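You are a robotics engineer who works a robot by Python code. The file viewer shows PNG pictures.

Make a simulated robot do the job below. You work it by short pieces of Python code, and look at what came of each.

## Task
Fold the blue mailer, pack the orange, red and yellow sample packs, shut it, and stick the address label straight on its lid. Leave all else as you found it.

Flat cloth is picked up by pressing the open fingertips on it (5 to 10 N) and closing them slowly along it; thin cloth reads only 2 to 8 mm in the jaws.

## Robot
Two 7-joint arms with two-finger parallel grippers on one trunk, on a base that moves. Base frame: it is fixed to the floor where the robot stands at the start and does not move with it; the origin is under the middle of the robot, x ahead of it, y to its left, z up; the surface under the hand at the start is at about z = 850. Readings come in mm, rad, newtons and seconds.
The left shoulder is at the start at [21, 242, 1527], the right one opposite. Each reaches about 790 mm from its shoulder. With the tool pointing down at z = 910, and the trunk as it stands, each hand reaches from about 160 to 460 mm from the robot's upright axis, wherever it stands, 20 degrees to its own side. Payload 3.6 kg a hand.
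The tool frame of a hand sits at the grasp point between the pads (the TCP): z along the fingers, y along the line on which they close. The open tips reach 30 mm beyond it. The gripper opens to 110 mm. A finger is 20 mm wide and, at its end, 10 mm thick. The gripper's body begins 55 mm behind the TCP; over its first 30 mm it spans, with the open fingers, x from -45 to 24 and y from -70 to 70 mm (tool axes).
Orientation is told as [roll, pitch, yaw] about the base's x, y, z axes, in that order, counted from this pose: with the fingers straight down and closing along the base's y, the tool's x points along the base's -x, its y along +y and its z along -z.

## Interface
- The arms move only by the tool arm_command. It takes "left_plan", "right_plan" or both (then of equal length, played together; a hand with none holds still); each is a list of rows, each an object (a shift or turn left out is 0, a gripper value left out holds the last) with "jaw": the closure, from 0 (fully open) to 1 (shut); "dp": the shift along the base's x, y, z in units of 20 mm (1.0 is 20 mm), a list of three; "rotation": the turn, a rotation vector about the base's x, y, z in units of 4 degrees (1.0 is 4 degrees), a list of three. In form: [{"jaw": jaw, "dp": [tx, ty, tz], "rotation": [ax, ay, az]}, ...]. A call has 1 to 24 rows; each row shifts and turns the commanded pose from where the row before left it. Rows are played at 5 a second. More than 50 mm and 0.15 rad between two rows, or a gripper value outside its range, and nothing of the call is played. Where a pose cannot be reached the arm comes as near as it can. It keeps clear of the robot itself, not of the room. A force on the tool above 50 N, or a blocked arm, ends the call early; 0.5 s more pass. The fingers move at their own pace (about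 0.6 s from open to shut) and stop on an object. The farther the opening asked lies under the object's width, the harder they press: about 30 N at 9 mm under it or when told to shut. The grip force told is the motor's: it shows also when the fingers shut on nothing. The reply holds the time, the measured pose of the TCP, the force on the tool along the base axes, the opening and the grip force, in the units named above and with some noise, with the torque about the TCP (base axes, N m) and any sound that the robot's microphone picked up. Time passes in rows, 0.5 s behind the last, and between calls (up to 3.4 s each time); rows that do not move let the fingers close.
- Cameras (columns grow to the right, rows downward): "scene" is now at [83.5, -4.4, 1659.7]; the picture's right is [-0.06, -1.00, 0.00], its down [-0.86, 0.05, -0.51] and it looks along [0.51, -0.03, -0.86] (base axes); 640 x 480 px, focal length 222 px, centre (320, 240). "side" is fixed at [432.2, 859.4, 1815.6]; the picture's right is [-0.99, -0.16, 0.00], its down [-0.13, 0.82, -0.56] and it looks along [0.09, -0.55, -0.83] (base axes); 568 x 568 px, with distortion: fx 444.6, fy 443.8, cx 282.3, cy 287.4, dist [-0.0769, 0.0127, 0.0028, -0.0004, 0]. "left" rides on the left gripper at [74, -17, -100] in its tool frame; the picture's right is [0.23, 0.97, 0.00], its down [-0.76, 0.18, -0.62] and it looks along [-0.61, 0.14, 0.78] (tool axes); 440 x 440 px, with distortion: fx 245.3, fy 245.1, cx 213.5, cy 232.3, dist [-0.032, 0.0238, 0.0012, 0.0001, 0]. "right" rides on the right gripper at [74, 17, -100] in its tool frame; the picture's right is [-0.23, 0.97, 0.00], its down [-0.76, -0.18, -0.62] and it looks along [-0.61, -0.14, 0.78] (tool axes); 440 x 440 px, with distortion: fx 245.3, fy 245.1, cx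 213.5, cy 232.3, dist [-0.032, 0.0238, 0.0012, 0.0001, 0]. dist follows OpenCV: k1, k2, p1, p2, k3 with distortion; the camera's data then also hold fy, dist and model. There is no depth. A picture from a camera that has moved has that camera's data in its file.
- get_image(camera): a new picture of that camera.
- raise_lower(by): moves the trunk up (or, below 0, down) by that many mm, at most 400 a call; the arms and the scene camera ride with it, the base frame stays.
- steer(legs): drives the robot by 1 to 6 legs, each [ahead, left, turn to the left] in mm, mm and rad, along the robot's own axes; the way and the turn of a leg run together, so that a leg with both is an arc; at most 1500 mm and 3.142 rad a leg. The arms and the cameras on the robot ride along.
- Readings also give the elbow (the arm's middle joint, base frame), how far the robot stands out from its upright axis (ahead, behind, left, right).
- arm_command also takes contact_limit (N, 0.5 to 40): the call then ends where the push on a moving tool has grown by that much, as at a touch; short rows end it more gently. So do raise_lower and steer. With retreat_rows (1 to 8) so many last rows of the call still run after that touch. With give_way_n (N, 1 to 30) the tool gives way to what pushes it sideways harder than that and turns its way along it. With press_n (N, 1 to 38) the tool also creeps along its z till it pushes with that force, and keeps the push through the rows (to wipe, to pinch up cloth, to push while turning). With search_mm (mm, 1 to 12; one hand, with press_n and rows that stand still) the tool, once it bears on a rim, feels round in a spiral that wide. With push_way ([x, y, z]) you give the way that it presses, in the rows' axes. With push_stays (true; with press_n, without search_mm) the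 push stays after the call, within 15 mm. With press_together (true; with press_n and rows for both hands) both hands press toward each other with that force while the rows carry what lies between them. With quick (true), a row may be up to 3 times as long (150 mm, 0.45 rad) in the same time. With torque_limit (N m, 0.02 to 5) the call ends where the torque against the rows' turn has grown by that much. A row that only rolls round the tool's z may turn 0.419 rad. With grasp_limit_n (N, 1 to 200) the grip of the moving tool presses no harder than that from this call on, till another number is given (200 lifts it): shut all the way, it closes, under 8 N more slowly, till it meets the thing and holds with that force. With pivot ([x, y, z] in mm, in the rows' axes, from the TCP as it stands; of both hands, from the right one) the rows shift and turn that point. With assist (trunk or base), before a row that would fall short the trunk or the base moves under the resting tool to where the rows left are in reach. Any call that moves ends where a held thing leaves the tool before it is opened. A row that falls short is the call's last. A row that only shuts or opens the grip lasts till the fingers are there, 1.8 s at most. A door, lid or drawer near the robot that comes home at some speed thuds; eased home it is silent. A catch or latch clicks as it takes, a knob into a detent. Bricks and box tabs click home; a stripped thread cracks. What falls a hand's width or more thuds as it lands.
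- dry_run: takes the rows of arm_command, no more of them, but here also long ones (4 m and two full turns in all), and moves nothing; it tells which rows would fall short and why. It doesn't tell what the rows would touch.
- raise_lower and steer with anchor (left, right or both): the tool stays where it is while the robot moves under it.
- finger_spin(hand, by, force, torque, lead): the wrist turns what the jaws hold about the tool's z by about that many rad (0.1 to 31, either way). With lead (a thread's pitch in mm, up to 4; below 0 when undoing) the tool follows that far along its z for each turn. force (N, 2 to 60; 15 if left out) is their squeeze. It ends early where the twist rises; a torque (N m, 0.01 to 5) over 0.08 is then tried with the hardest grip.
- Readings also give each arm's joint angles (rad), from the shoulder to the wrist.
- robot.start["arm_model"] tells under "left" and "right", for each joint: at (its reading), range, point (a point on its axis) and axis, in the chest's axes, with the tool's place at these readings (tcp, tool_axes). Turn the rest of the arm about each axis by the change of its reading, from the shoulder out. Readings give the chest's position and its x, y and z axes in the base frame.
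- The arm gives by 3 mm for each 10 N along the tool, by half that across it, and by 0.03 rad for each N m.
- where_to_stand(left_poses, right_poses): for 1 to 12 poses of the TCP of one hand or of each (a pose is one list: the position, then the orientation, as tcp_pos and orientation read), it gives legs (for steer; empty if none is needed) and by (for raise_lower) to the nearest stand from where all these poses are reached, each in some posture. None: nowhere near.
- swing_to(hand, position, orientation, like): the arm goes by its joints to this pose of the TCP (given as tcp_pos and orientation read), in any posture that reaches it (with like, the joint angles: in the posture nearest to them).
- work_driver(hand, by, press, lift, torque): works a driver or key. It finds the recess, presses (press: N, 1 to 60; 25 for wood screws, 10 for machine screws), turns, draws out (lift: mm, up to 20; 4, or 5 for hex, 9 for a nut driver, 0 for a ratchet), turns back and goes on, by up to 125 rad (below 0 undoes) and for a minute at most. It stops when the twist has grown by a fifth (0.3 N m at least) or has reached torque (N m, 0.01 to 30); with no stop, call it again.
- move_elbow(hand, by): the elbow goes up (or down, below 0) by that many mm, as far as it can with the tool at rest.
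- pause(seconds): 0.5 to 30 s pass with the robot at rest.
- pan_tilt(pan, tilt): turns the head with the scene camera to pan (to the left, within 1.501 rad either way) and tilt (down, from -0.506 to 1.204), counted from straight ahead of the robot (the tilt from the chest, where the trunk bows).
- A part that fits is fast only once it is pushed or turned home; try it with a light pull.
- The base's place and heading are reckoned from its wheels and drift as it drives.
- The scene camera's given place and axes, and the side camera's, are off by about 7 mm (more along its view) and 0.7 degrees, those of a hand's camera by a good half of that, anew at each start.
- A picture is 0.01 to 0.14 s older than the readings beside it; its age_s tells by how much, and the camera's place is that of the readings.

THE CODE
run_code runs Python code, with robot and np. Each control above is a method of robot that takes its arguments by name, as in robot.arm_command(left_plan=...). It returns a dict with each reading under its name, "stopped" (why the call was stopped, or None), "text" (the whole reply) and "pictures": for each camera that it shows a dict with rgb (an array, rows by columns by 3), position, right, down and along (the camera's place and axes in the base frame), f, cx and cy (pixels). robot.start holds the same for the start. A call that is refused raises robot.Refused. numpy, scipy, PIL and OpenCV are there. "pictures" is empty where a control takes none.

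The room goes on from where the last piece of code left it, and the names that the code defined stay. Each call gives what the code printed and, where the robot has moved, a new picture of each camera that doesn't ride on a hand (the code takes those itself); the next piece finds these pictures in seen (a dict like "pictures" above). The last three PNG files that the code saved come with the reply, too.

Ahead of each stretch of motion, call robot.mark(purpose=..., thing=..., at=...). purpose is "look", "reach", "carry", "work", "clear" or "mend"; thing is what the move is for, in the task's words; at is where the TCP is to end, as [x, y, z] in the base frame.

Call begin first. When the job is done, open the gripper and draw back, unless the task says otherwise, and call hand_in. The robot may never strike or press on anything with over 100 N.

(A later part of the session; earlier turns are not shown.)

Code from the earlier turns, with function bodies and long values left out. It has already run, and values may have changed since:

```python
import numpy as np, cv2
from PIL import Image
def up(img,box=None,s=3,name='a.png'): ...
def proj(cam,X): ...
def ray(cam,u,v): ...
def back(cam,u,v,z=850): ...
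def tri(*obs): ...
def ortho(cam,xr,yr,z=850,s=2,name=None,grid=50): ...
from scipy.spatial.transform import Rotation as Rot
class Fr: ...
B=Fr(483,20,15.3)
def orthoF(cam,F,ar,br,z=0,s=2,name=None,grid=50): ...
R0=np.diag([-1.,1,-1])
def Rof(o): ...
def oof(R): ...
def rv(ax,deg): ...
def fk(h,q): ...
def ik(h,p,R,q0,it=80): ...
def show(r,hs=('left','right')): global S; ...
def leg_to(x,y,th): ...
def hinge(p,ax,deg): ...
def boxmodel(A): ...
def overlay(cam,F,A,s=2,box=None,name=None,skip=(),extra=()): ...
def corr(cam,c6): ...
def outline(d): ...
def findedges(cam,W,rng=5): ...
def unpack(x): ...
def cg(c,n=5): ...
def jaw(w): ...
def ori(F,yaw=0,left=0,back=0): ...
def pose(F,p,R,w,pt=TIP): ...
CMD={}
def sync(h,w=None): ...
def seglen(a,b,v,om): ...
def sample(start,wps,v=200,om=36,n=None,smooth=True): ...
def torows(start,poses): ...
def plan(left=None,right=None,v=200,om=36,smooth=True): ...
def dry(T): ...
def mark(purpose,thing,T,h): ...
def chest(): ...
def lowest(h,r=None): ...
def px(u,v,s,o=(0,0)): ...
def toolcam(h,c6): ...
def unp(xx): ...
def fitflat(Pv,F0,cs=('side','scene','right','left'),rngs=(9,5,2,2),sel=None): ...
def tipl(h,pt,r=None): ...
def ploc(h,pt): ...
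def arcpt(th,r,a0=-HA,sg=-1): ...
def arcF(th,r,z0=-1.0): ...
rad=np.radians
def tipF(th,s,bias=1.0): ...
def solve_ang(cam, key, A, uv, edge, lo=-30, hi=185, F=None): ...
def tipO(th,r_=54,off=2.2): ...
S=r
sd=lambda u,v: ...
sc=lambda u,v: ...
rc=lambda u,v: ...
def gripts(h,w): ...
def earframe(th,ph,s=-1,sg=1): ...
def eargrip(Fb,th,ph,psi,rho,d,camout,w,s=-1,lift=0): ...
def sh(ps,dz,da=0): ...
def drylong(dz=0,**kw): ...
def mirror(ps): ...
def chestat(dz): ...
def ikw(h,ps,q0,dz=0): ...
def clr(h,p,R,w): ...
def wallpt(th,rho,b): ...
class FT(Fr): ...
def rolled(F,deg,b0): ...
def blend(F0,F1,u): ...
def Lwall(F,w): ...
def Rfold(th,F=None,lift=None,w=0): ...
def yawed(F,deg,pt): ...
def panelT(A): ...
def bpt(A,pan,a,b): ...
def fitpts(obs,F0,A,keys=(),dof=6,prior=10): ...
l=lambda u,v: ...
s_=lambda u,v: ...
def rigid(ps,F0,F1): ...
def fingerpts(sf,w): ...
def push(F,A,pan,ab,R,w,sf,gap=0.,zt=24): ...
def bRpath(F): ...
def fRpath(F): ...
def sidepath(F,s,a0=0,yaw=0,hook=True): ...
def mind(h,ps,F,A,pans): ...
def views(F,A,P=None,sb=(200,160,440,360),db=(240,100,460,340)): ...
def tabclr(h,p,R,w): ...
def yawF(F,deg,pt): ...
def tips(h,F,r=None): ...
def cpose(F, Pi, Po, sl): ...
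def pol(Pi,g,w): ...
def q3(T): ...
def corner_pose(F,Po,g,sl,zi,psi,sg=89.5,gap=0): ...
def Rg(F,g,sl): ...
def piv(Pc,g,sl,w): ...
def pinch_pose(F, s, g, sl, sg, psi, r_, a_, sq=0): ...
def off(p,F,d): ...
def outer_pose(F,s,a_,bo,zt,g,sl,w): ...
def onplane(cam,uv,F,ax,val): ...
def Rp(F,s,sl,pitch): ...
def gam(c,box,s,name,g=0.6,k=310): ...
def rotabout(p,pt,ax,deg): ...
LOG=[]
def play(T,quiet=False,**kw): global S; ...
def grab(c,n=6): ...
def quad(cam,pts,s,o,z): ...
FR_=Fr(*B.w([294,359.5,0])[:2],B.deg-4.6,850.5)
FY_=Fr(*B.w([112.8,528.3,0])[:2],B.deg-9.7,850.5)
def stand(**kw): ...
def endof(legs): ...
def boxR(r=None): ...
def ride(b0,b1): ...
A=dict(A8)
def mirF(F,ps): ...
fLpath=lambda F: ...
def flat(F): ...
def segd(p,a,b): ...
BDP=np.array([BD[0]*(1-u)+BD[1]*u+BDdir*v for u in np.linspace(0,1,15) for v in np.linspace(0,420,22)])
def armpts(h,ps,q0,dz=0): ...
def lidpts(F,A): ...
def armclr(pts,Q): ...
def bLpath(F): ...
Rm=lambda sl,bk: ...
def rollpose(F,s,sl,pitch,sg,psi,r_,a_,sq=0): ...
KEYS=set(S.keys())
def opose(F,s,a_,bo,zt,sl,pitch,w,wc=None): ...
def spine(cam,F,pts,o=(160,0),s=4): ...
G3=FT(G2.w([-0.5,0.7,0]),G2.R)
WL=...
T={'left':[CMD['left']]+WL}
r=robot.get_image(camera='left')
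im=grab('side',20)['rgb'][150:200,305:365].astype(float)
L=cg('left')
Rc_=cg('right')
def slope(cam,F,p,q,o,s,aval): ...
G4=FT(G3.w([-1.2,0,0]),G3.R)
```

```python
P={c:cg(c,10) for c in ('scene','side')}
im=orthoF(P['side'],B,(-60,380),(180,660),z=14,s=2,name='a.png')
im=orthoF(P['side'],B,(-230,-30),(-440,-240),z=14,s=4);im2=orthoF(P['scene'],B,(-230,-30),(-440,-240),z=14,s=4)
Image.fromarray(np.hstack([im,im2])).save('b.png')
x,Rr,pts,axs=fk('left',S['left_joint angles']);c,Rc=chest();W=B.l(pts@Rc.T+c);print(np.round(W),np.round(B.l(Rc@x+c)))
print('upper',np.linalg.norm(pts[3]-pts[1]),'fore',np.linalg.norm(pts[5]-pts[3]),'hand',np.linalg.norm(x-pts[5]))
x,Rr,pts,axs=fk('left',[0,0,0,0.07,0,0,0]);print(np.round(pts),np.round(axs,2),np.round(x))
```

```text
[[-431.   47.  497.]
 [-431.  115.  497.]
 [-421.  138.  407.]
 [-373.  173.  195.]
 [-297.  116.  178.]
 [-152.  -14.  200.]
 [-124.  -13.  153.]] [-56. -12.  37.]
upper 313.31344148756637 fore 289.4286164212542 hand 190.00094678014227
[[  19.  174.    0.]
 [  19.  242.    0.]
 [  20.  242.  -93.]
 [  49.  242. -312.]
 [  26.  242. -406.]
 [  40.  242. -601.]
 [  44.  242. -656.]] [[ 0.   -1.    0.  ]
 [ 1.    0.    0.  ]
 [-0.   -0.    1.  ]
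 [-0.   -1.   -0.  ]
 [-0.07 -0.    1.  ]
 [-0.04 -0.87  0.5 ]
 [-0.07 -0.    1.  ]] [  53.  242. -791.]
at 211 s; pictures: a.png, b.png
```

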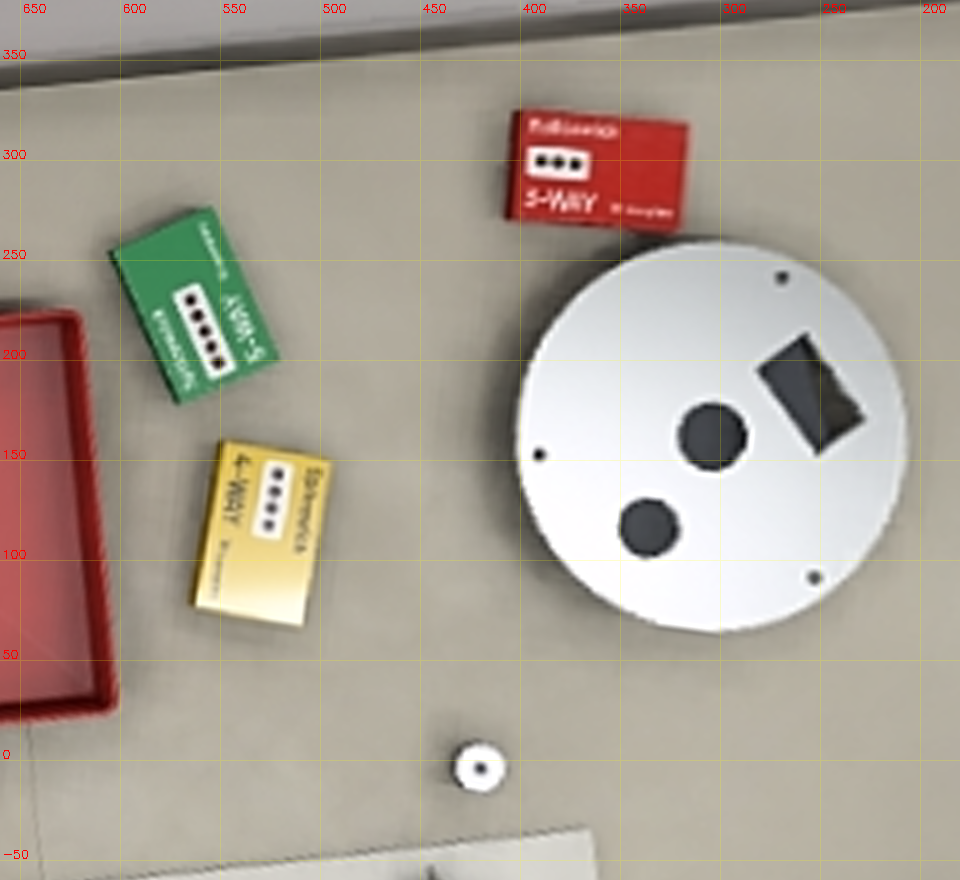

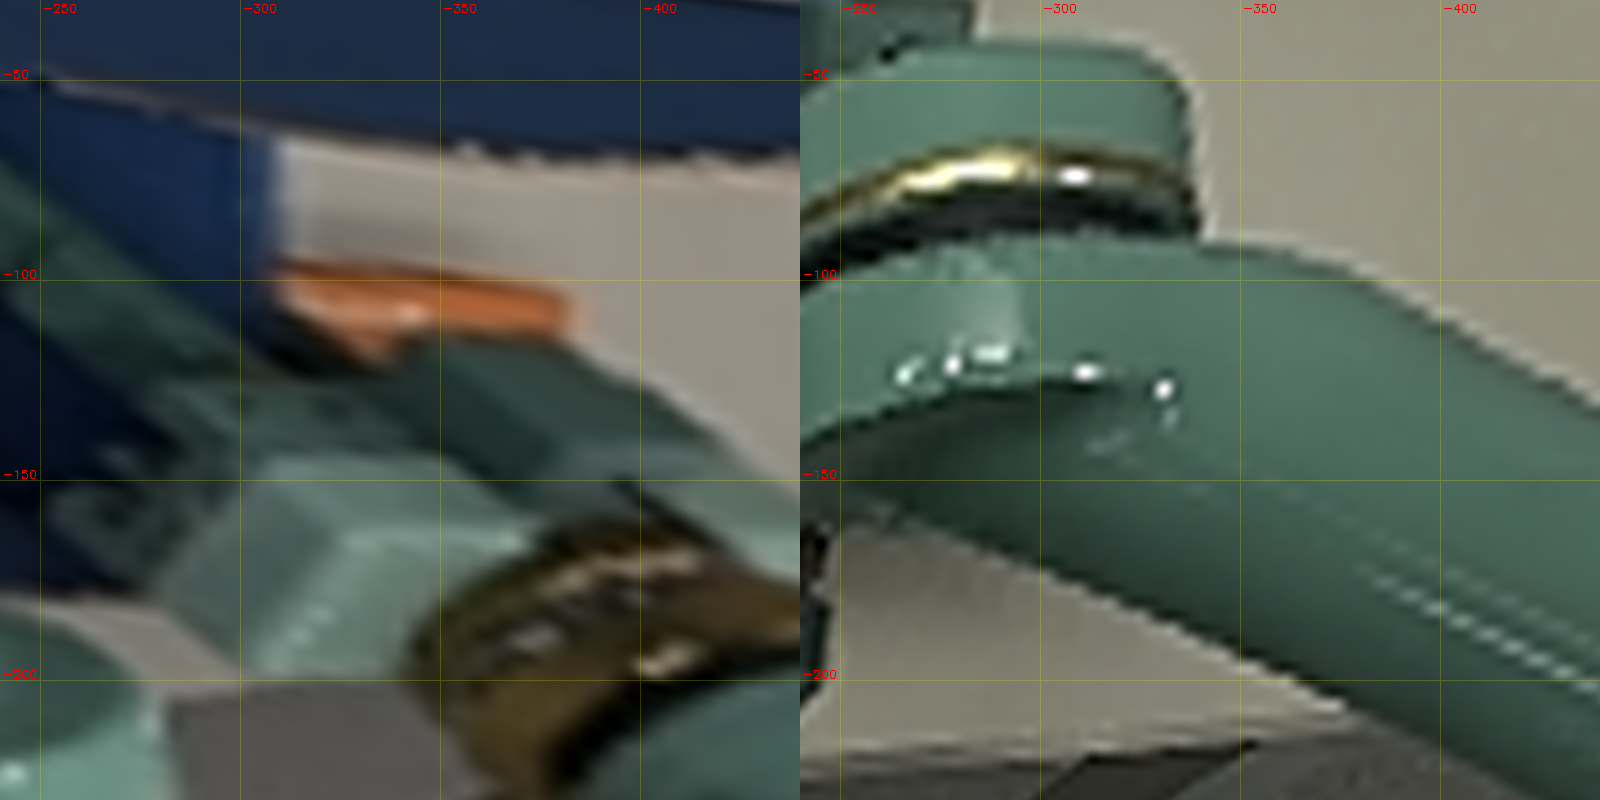

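```python
def baseF(r=None):
    x,y,t=(r or S)['robot x, y, heading'];return Fr(x,y,np.degrees(t),0)
def standF(a,b,h): p=B.w([a,b,0]);return Fr(p[0],p[1],B.deg+h,0)
c0,Rc0=chest();Fb0=baseF();CH=(Fb0.l(c0),Fb0.R.T@Rc0)
def elbowgeo(h,Fb,ps,sw,dz=0):
    s=1 if h=='left' else -1
    sh_=Fb.w(CH[0]+[0,0,dz]+CH[1]@[19,242*s,0]);wr=ps[0]-190*ps[1][:,2];d=wr-sh_;D=np.linalg.norm(d);u=d/D
    if D>601: return D,None
    x=(313.3**2-289.4**2+D*D)/(2*D);rad_=np.sqrt(313.3**2-x*x)
    dn=np.array([0,0,-1.])-u*(-u[2]);dn/=np.linalg.norm(dn);out=np.cross([0,0,1],u)*s;out/=np.linalg.norm(out)
    el=sh_+x*u+rad_*(np.cos(rad(sw))*dn+np.sin(rad(sw))*out)
    pts=np.zeros((7,3));pts[1],pts[3],pts[5]=B.l(sh_),B.l(el),B.l(wr)
    return D,pts
def packpose(Fp,yaw,pitch,w,zt=None,d=(0,0)):
    R=Fp.R@rv([0,0,1],yaw)@rv([0,1,0],-pitch)@R0;zt=3.5+10*np.sin(rad(abs(pitch))) if zt is None else zt
    return (np.array([*Fp.w([*d,0])[:2],850.5+zt])-R@[0,0,30],R,w)
print(B.l(FR_.o),FR_.deg-B.deg,B.l(FY_.o),FY_.deg-B.deg)
print('caster',np.round(B.l(back(P['side'],564,332,0))),'seam',np.round(B.l(back(P['side'],480,441,850))))
for st in ((-465,205,62),(-465,170,62),(-465,230,55),(-455,240,50),(-465,140,70),(-465,180,70)):
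    Fb=standF(*st);o=[]
    for nm,ps in (('red22',packpose(FR_,0,22,100)),('yel90_22',packpose(FY_,90,22,100)),('yel90_12',packpose(FY_,90,12,100)),('yel0',packpose(FY_,0,0,70))):
        for up_ in (0,70):
            q=(ps[0]+[0,0,up_],ps[1],ps[2]);D,_=elbowgeo('right',Fb,q,0)
            o.append('%s+%d D%d %s'%(nm,up_,D,[armclr(elbowgeo('right',Fb,q,sw)[1],BDP) for sw in (0,20,40)] if D<601 else '-'))
    print(st,' | '.join(o))
up(P['side']['rgb'],(370,130,530,370),4,'a.png')
```

```text
[294.  359.5   0.5] -4.6 [112.8 528.3   0.5] -9.7
caster [-1250.     8.  -850.] seam [-276.  617.    0.]
(-465, 205, 62) red22+0 D585 [78, 102, 124] | red22+70 D554 [79, 118, 153] | yel90_22+0 D548 [23, 49, 69] | yel90_22+70 D515 [17, 49, 77] | yel90_12+0 D569 [5, 29, 50] | yel90_12+70 D539 [4, 38, 68] | yel0+0 D602 - | yel0+70 D574 [4, 27, 55]
(-465, 170, 62) red22+0 D600 [102, 110, 117] | red22+70 D570 [97, 129, 157] | yel90_22+0 D569 [29, 49, 65] | yel90_22+70 D538 [25, 54, 78] | yel90_12+0 D592 [15, 29, 43] | yel90_12+70 D563 [17, 43, 68] | yel0+0 D626 - | yel0+70 D599 [49, 55, 63]
(-465, 230, 55) red22+0 D595 [80, 95, 110] | red22+70 D565 [78, 113, 146] | yel90_22+0 D557 [19, 43, 62] | yel90_22+70 D524 [14, 45, 72] | yel90_12+0 D578 [1, 22, 42] | yel90_12+70 D548 [1, 33, 62] | yel0+0 D611 - | yel0+70 D583 [11, 28, 50]
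(-455, 240, 50) red22+0 D599 [87, 97, 107] | red22+70 D569 [83, 116, 146] | yel90_22+0 D562 [21, 43, 61] | yel90_22+70 D530 [15, 46, 72] | yel90_12+0 D584 [3, 22, 40] | yel90_12+70 D554 [5, 35, 62] | yel0+0 D617 - | yel0+70 D589 [21, 34, 52]
(-465, 140, 70) red22+0 D592 [97, 115, 133] | red22+70 D562 [97, 133, 163] | yel90_22+0 D562 [32, 54, 71] | yel90_22+70 D530 [27, 57, 82] | yel90_12+0 D585 [16, 34, 51] | yel90_12+70 D555 [17, 46, 73] | yel0+0 D619 - | yel0+70 D592 [33, 46, 62]
(-465, 180, 70) red22+0 D574 [76, 107, 134] | red22+70 D543 [77, 121, 158] | yel90_22+0 D537 [25, 53, 74] | yel90_22+70 D504 [18, 52, 80] | yel90_12+0 D558 [9, 35, 57] | yel90_12+70 D527 [4, 40, 72] | yel0+0 D591 [-2, 13, 30] | yel0+70 D562 [-3, 27, 59]
at 211 s; pictures: a.png
```

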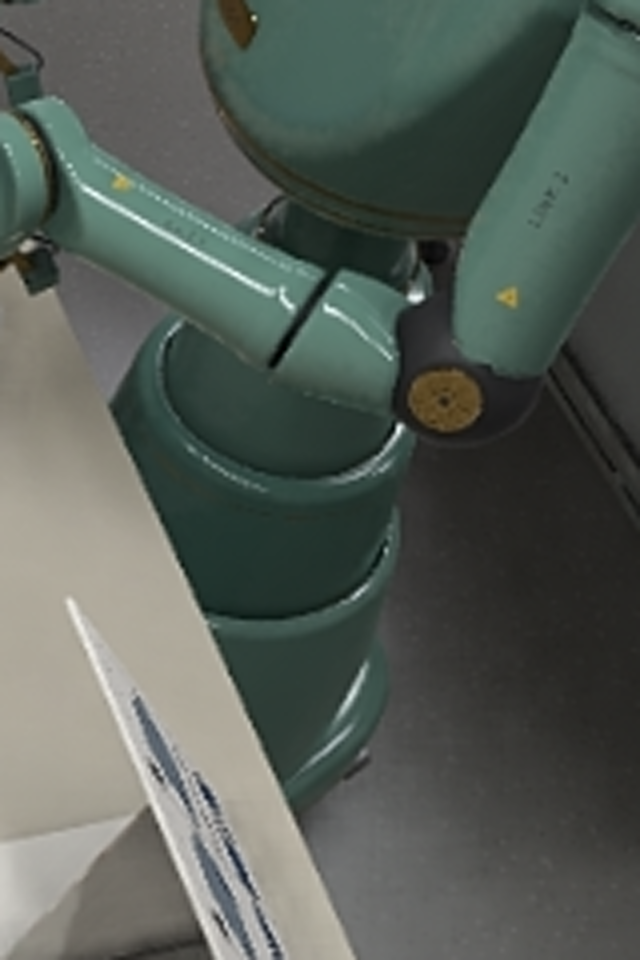

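```python
for uv in ((741,535),(799,537),(803,573)): print(np.round(B.l(back(P['scene'],*px(*uv,2),864.5)),1))
Rc_=cg('right');up(Rc_['rgb'],(0,90,130,230),6,'a.png')
S=robot.get_image(camera='left') and S
print([k for k in robot.get_image(camera='left').keys()])
print('box now',np.round(B.l(G4.o),1),np.degrees(np.arctan2(*(B.R.T@G4.R)[1::-1,0])))
F9=boxR();print(np.round(B.l(F9.o),1),np.degrees(Rot.from_matrix(B.R.T@F9.R).as_euler('xyz')))
```

```text
[-101.2 -303.2   14.5]
[-108.9 -389.7   14.5]
[-164.4 -382.2   14.5]
['stopped', 'text', 'taken', 'pictures']
box now [ -76.7 -123.9    0.5] -1.2974713874262371
[ -78.6 -123.6    0.3] [0.83658727 0.7293484  0.2131863 ]
at 211 s; pictures: a.png
```

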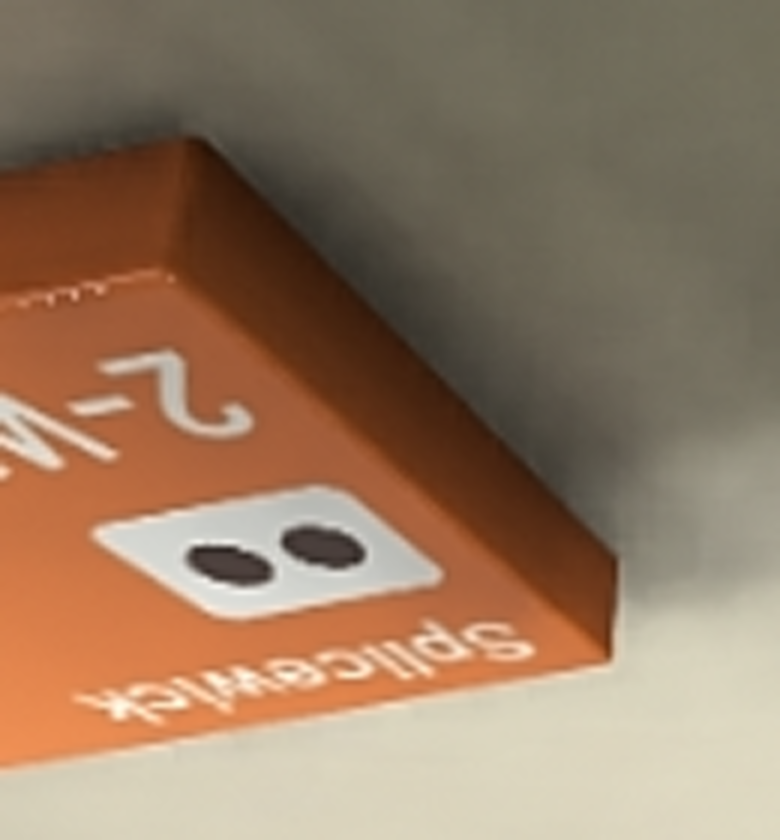

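```python
o=(0,90)
c1=onplane(Rc_,px(197,136,6,o),B,2,0.5);c2=onplane(Rc_,px(620,560,6,o),B,2,0.5)
print(c1,c2,np.linalg.norm(c2-c1),np.degrees(np.arctan2(*(c2-c1)[1::-1])))
print('top',onplane(Rc_,px(610,665,6,o),B,0,c2[0]),onplane(Rc_,px(175,280,6,o),B,0,c1[0]),onplane(Rc_,px(0,768,6,o),B,2,15.5))
FO_=Fr(*B.w([-131,-340,0])[:2],B.deg-7,850.5)
sync('left',0)
Gs=flat(G4);Gs=Fr(*G4.o[:2],B.deg+0.0,850.5)   # the frame as the right hand holds it
Gn=Fr(*B.w([12,-86,0])[:2],B.deg,850.5)
cl=CMD['left'];R0r=CMD['right']
Rpark=ori(B,0,left=0,back=15)
wl=[(cl[0]+[0,0,9],cl[1],30),(cl[0]+B.R@[-10,0,45],cl[1],34),(cl[0]+B.R@[-25,4,85],Rp(B,1,0,27),34),(B.w([-150,85,165]),Rp(B,1,0,20),34),(B.w([-195,140,175]),Rpark,34)]
Tl=sample(cl,wl,v=150,om=30);Tl=[(cl[0]+[0,0,4],cl[1],26)]+Tl
print([np.round(G4.l(p[0])).tolist() for p in Tl])
i0=5;n_sl=7
Fs=[blend(Gs,Gn,(lambda u:u*u*(3-2*u))(np.clip((i+1-i0)/n_sl,0,1))) for i in range(max(len(Tl),i0+n_sl))]
Tr=[rigid(R0r,Gs,f) for f in Fs];Tl=Tl+[Tl[-1]]*(len(Tr)-len(Tl))
T=q3({'left':Tl,'right':Tr});print([min(mind('left',p,f,{**A,'iL':180},['lid','dL','b','f']).values()) for p,f in zip(Tl,Fs)])
dry(T)
e=Tr[-1];og=packpose(FO_,0,12,106)
wr=[(e[0]+[0,0,3],e[1],30),(e[0]+B.R@[-10,0,42],e[1],34),(e[0]+B.R@[-25,-6,80],Rp(B,1,0,27),36),(og[0]+B.R@[10,25,95],Rp(FO_,1,0,16),90),(og[0]-og[1][:,2]*45,og[1],106)]
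print(drylong(right=[e]+wr+[og]))
```

```text
[-150.5 -298.8    0.5] [ -96.5 -303.3    0.5] 54.18717560456533 -4.763641690726178
top [ -96.5 -303.7   13. ] [-150.5 -298.1   13.8] [-106.7 -364.5   15.5]
[[18.0, 113.0, 40.0], [18.0, 113.0, 50.0], [9.0, 113.0, 77.0], [0.0, 115.0, 106.0], [-12.0, 119.0, 126.0], [-27.0, 134.0, 140.0], [-43.0, 157.0, 150.0], [-61.0, 184.0, 158.0], [-78.0, 208.0, 165.0], [-96.0, 229.0, 170.0], [-115.0, 250.0, 173.0], [-124.0, 261.0, 174.0]]
[15.2, 22.7, 37.9, 46.7, 59.4, 64.6, 54.8, 65.6, 89.1, 115.7, 145.4, 160.4]
12 rows: left hand would fall short: row 12 (row 12: joint 4 at its end (1 is at the shoulder); short by 8.0 mm and 0.0 rad; the last pose is in reach with the trunk moved by 50.0 mm; with assist the robot looks for a place from which the rows are in reach)
every row is in reach
at 211 s; pictures: scene, side
```

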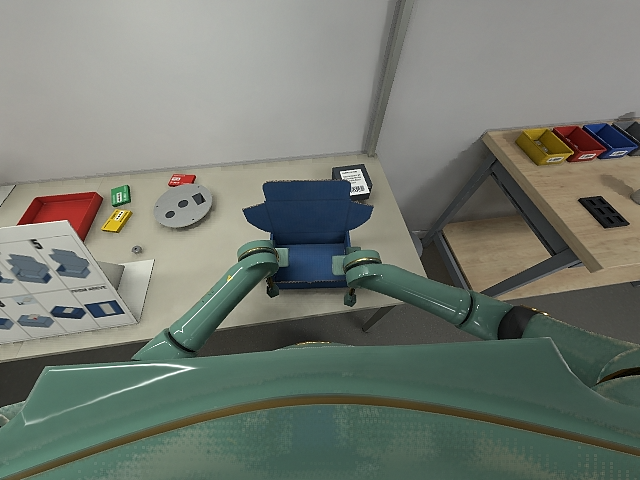

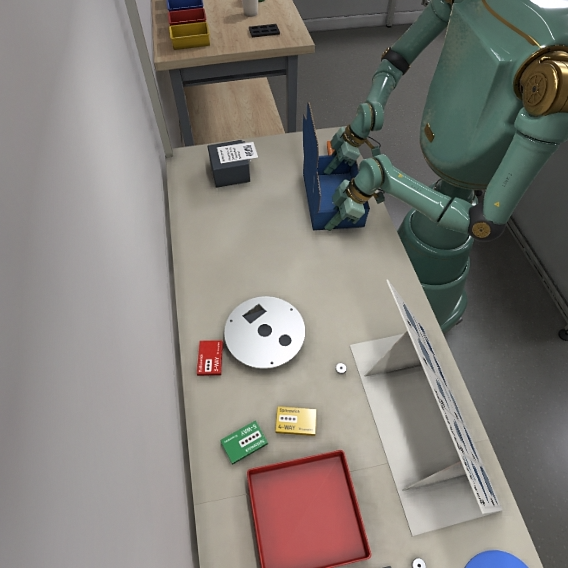

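```python
wl[3]=(B.w([-125,55,148]),Rp(B,1,0,20),34);wl[4]=(B.w([-160,105,150]),Rpark,34)
Tl=sample(cl,wl,v=130,om=30);Tl=[(cl[0]+[0,0,4],cl[1],26)]+Tl
Fs=[blend(Gs,Gn,(lambda u:u*u*(3-2*u))(np.clip((i+1-i0)/n_sl,0,1))) for i in range(max(len(Tl),i0+n_sl))]
Tr=[rigid(R0r,Gs,f) for f in Fs];Tl=Tl+[Tl[-1]]*(len(Tr)-len(Tl))
T=q3({'left':Tl,'right':Tr});print([np.round(G4.l(p[0])).tolist() for p in Tl[:7]])
if dry(T):
    mark('carry','blue mailer: slide it ahead; left hand lets go',T,'right');play(T)
    sync('left')
    P={c:cg(c) for c in ('scene','side','left','right')}
    A.update(iL=180);views(Gn,A,sb=(200,140,460,360),db=(220,100,460,340))
    gam('scene',(235,205,365,285),8,'a.png')
```

```text
[[18.0, 113.0, 40.0], [18.0, 113.0, 49.0], [10.0, 113.0, 74.0], [2.0, 114.0, 100.0], [-7.0, 117.0, 121.0], [-20.0, 129.0, 133.0], [-35.0, 151.0, 143.0]]
12 rows: every row is in reach
t 213.6 stopped None
left B [-159.3  103.3  136. ] rpy [  0.6 -16.2  -0.4] F [ 0.2 -0.3 -0.1] M [0.02 0.07 0.02] open 34.2 0.0 elb [-460.  177.  190.] q [-0.16  0.22 -0.17  2.37  1.   -2.37  1.16]
right B [   0.4 -196.9   41.3] rpy [  0.1 -30.3  -0. ] F [ 0.5  0.2 -0.6] M [-0.02 -0.03  0.02] open 9.1 30.2 elb [-263. -430.  238.] q [ 0.57  0.29 -1.11  1.53  0.57 -1.51  1.52]
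  > left joints allow a turn about the tool's z of: [4.887, -0.698]
  > right joints allow a turn about the tool's z of: [2.094, -5.411]
  > stops so far: 2, the hardest at 51 N
  left meas-cmd [  0.7  -1.7 -14. ] [ 0.6 -1.2 -0.2]
  right meas-cmd [-0.7  0.4  0.4] [-0.1 -0.  -0. ]
at 214 s; pictures: scene, side, b.png, c.png, a.png
```

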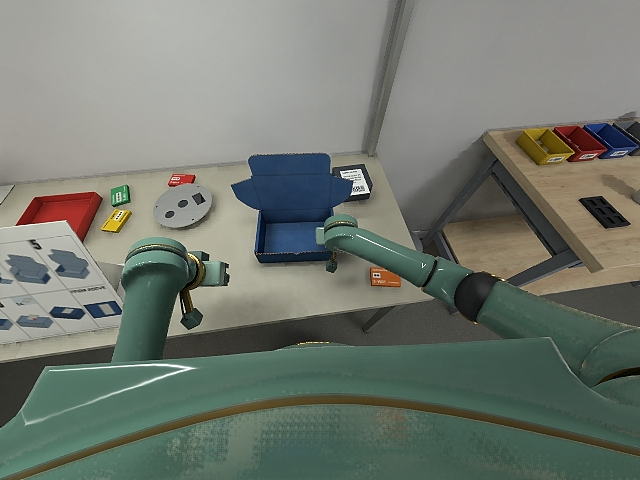

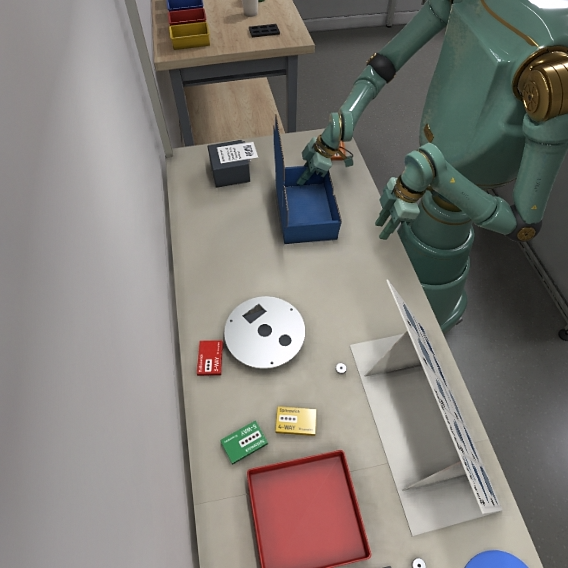

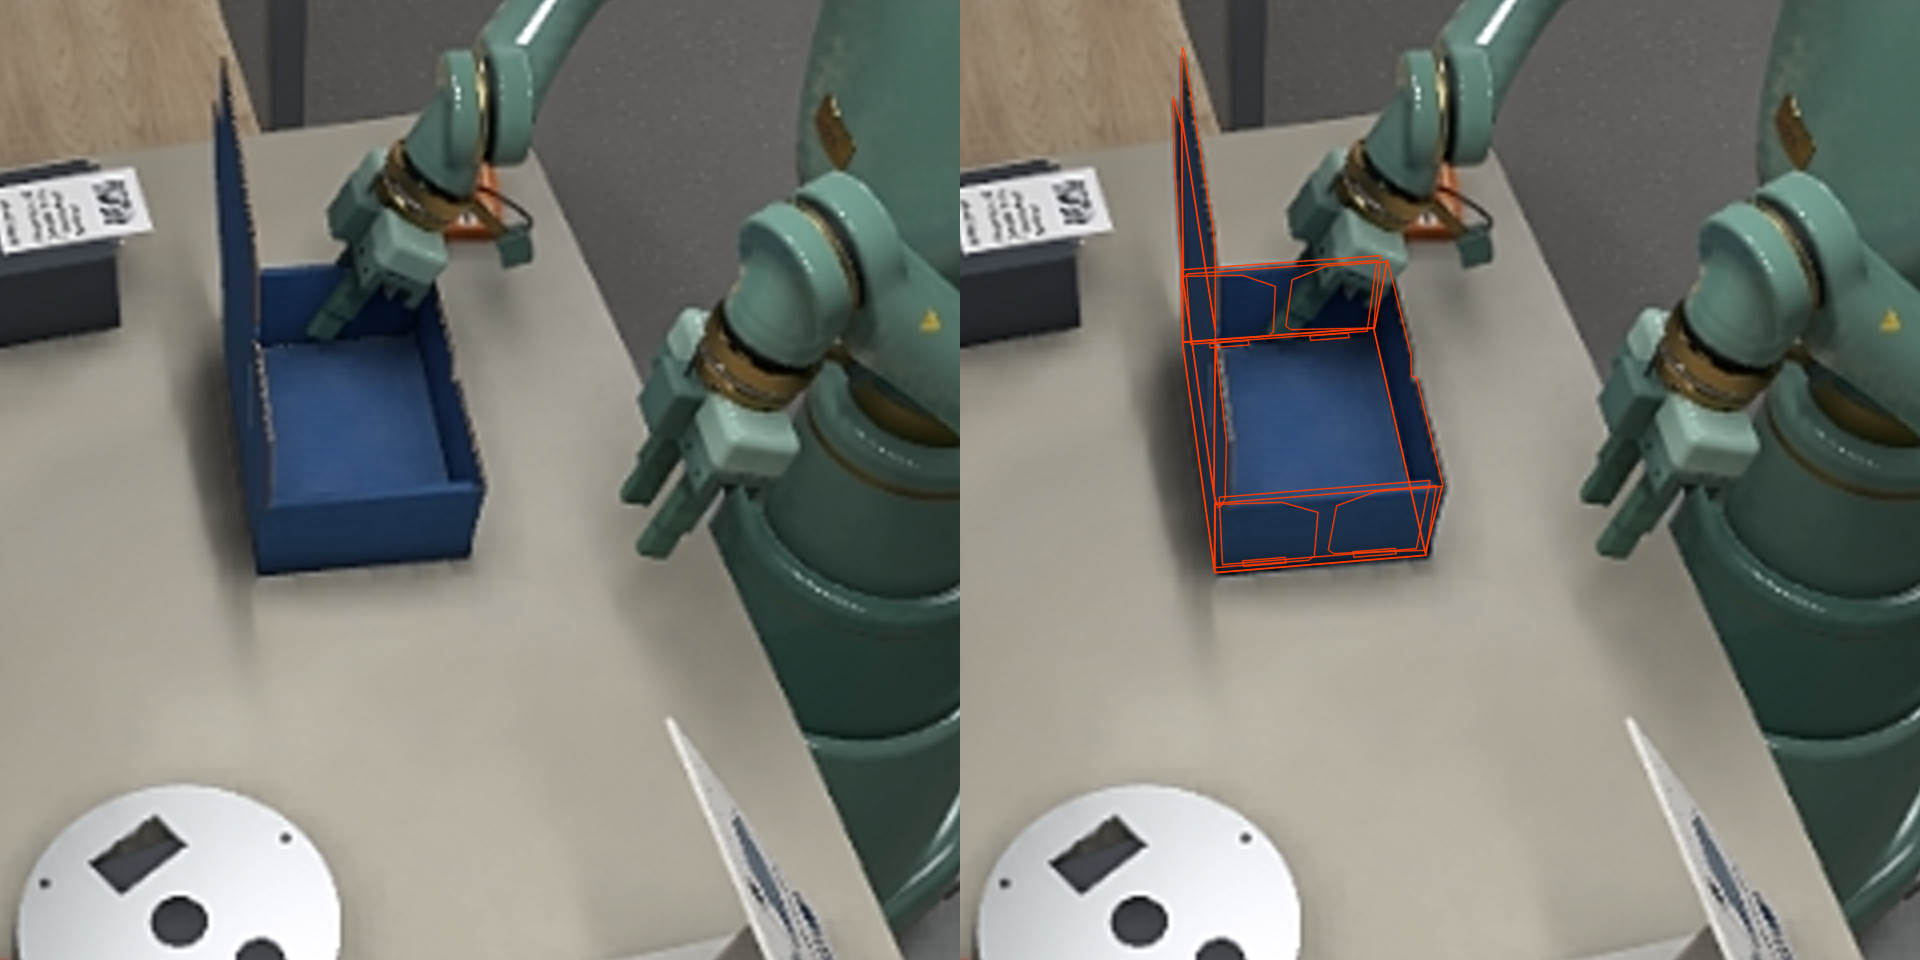

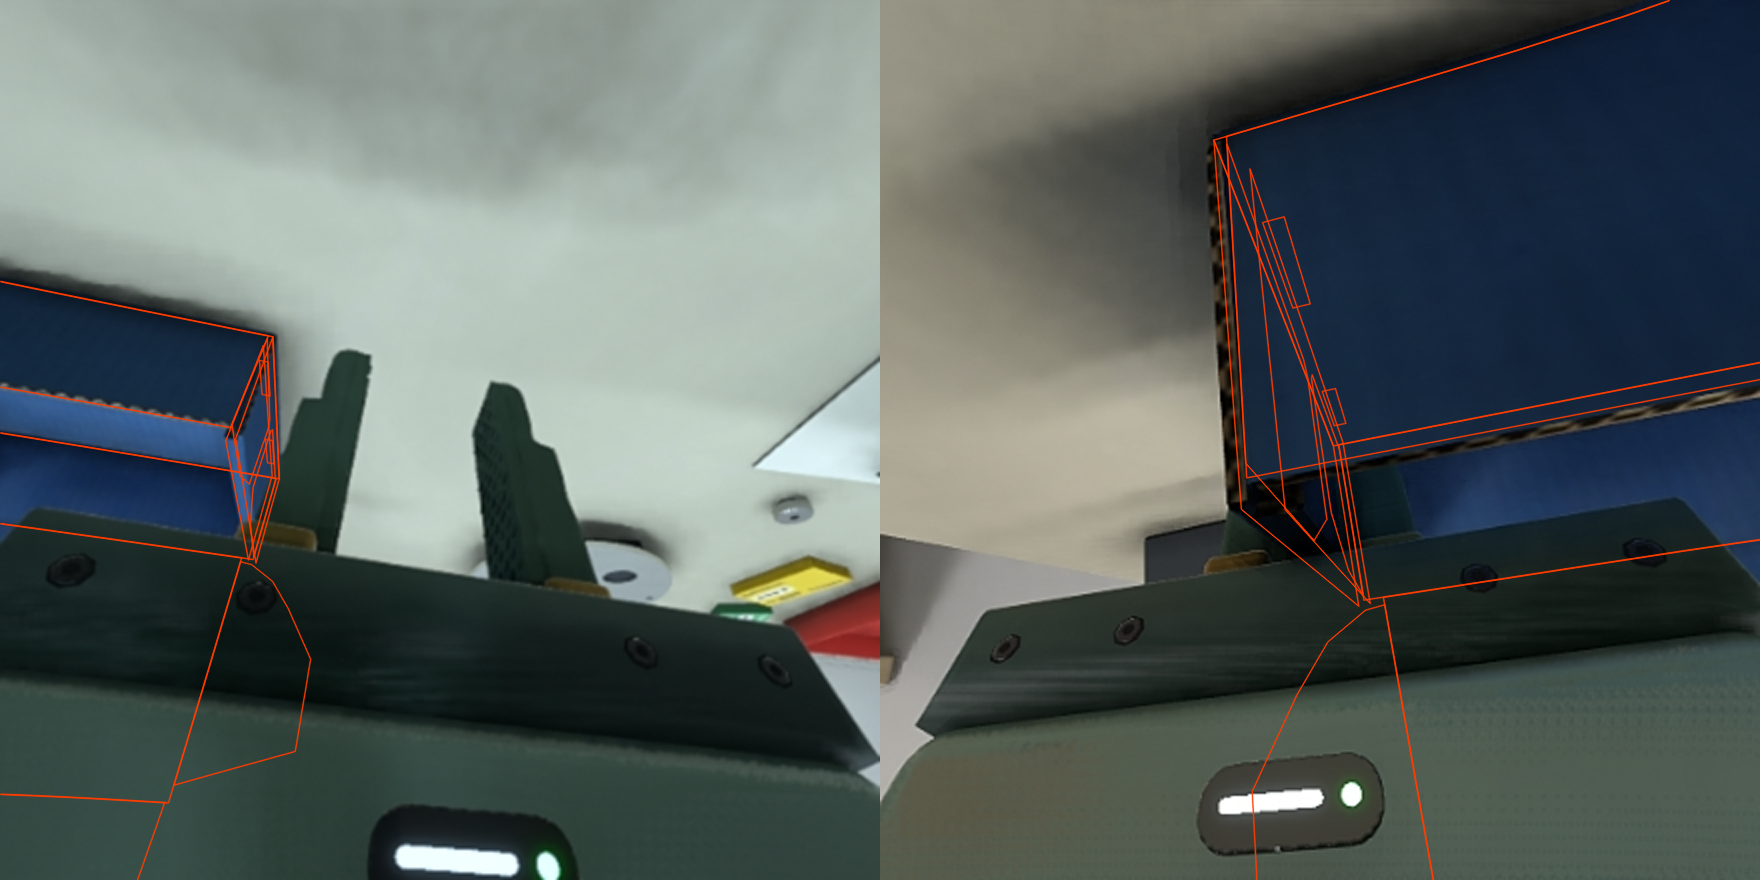

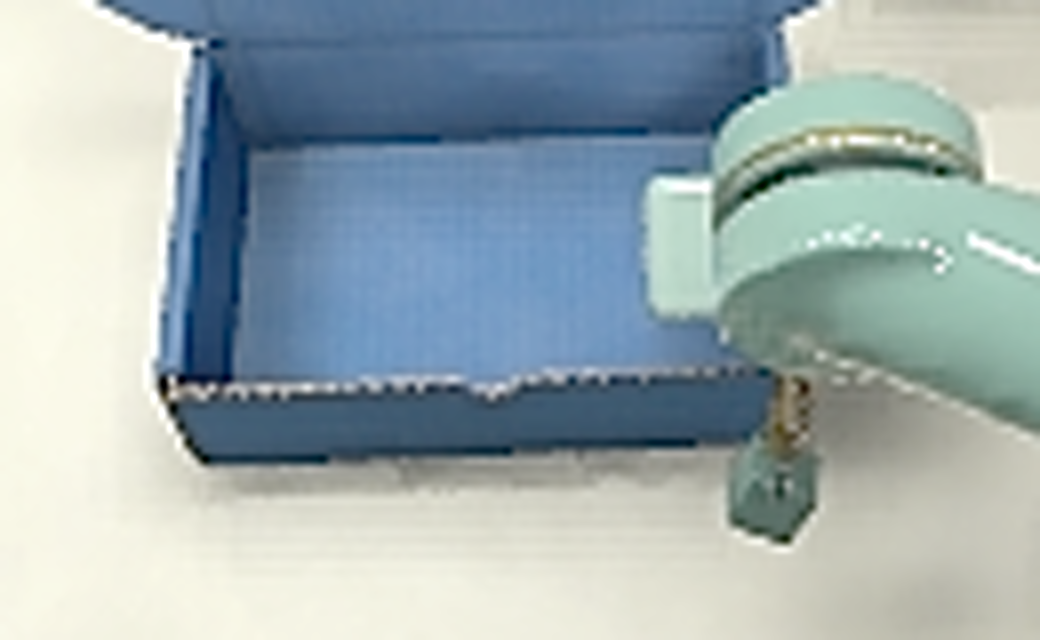

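```python
FO_=Fr(*B.w([-128.5,-343,0])[:2],B.deg-6,850.5)
e=CMD['right'];og=packpose(FO_,0,12,106)
wr=[(e[0]+B.R@[-10,0,42],e[1],34),(e[0]+B.R@[-26,-8,82],Rp(B,1,0,27),36),(B.w([-85,-280,128]),Rp(FO_,1,0,19),80),(og[0]-og[1][:,2]*50,og[1],106),og]
Tr=[(e[0]+[0,0,2],e[1],28)]+sample((e[0]+[0,0,2],e[1],30),wr,v=150,om=30)
T=q3({'right':Tr})
print([(np.round(B.l(p[0])).tolist(),round(p[2])) for p in Tr]);print([min(mind('right',p,Gn,A,['lid','dR','b','f','oR','iR']).values()) for p in Tr])
if dry(T):
    mark('reach','orange sample pack',T,'right');play(T)
    Rc_=cg('right');Q=FO_.w(np.array([[27.5,42,13],[27.5,-42,13],[-27.5,-42,13],[-27.5,42,13]]))
    overlay(Rc_,Gn,A,s=2,name='a.png',extra=[Q]);print(tips('right',FO_))
```

```text
[([1.0, -197.0, 43.0], 28), ([-2.0, -197.0, 58.0], 31), ([-10.0, -197.0, 86.0], 34), ([-20.0, -202.0, 118.0], 36), ([-34.0, -214.0, 125.0], 45), ([-53.0, -238.0, 127.0], 58), ([-74.0, -266.0, 128.0], 72), ([-94.0, -289.0, 127.0], 83), ([-118.0, -314.0, 117.0], 91), ([-138.0, -335.0, 100.0], 99), ([-145.0, -341.0, 81.0], 106), ([-140.0, -342.0, 52.0], 106), ([-135.0, -342.0, 35.0], 106)]
[4.2, 9.9, 11.8, 16.7, 19.6, 21.4, 31.0, 49.0, 70.1, 91.7, 95.9, 94.2, 91.2]
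13 rows: every row is in reach
t 216.6 stopped None
left B [-159.2  103.1  135.9] rpy [  0.6 -16.2  -0.4] F [ 0.2 -0.9 -0.5] M [-0.02  0.01 -0.05] open 34.2 0.0 elb [-460.  177.  190.] q [-0.16  0.22 -0.17  2.37  0.99 -2.36  1.16]
right B [-136.  -341.7   36.5] rpy [  0.2 -12.   -6. ] F [-0.7 -0.   0.3] M [-0.04 -0.01  0.01] open 105.9 0.0 elb [-375. -547.  246.] q [ 0.18  0.68 -0.79  2.    0.93 -1.75  1.52]
  > right joints allow a turn about the tool's z of: [2.094, -5.236]
  > stops so far: 2, the hardest at 51 N
  right meas-cmd [-1.3  0.6  1.1] [0.2 0.  0. ]
{'+tip': [-1.4, 53.5, 6.8], '-tip': [-1.3, -52.4, 6.5], '+mid': [-7.6, 53.4, 36.2], '-mid': [-7.6, -52.5, 35.8]}
at 217 s; pictures: scene, side, a.png
```

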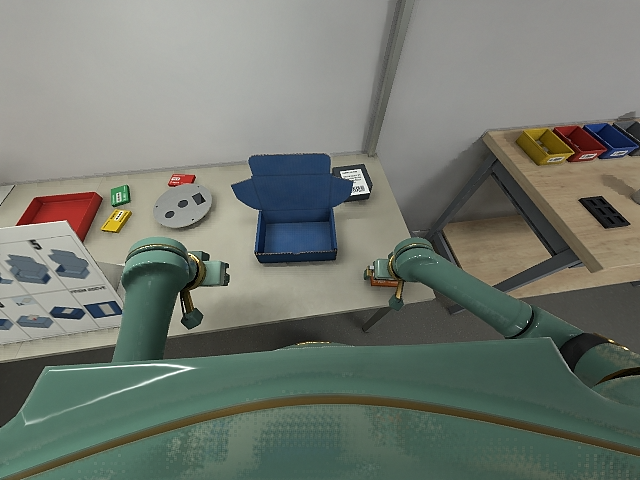

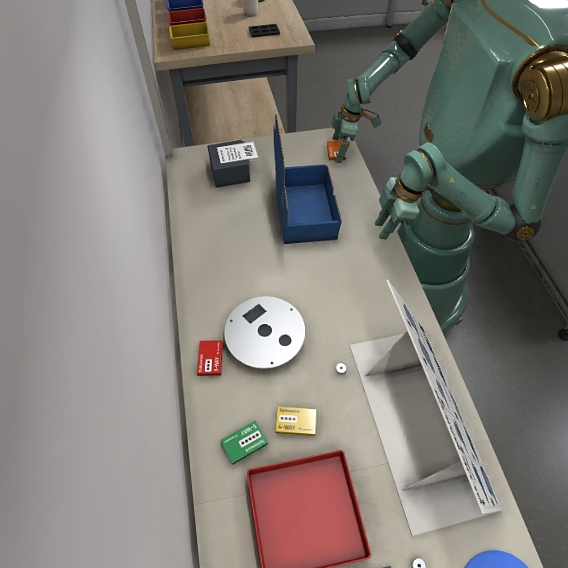

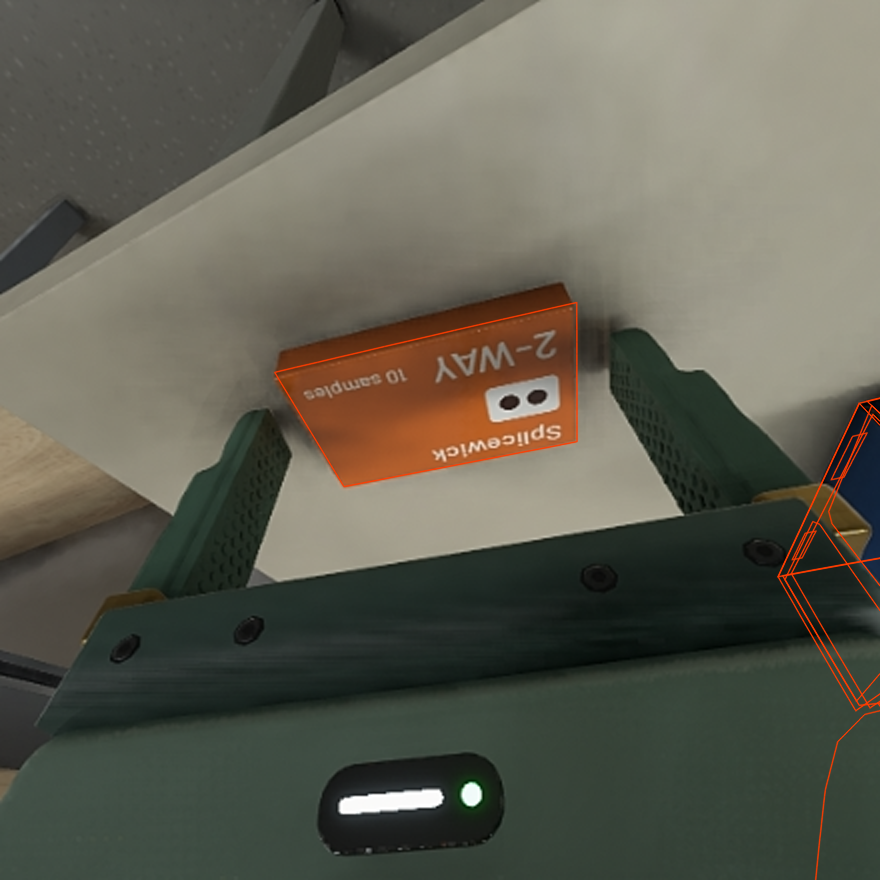

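```python
P={c:cg(c,8) for c in ('scene','side','left','right')}
a=overlay(P['scene'],Gn,A,s=7,box=(222,145,362,275));b=overlay(P['side'],Gn,A,s=7,box=(255,115,355,245))
Image.fromarray(np.hstack([a,b])).save('a.png')
gam('scene',(222,145,362,275),8,'b.png')
```

```text
at 217 s; pictures: a.png, b.png
```

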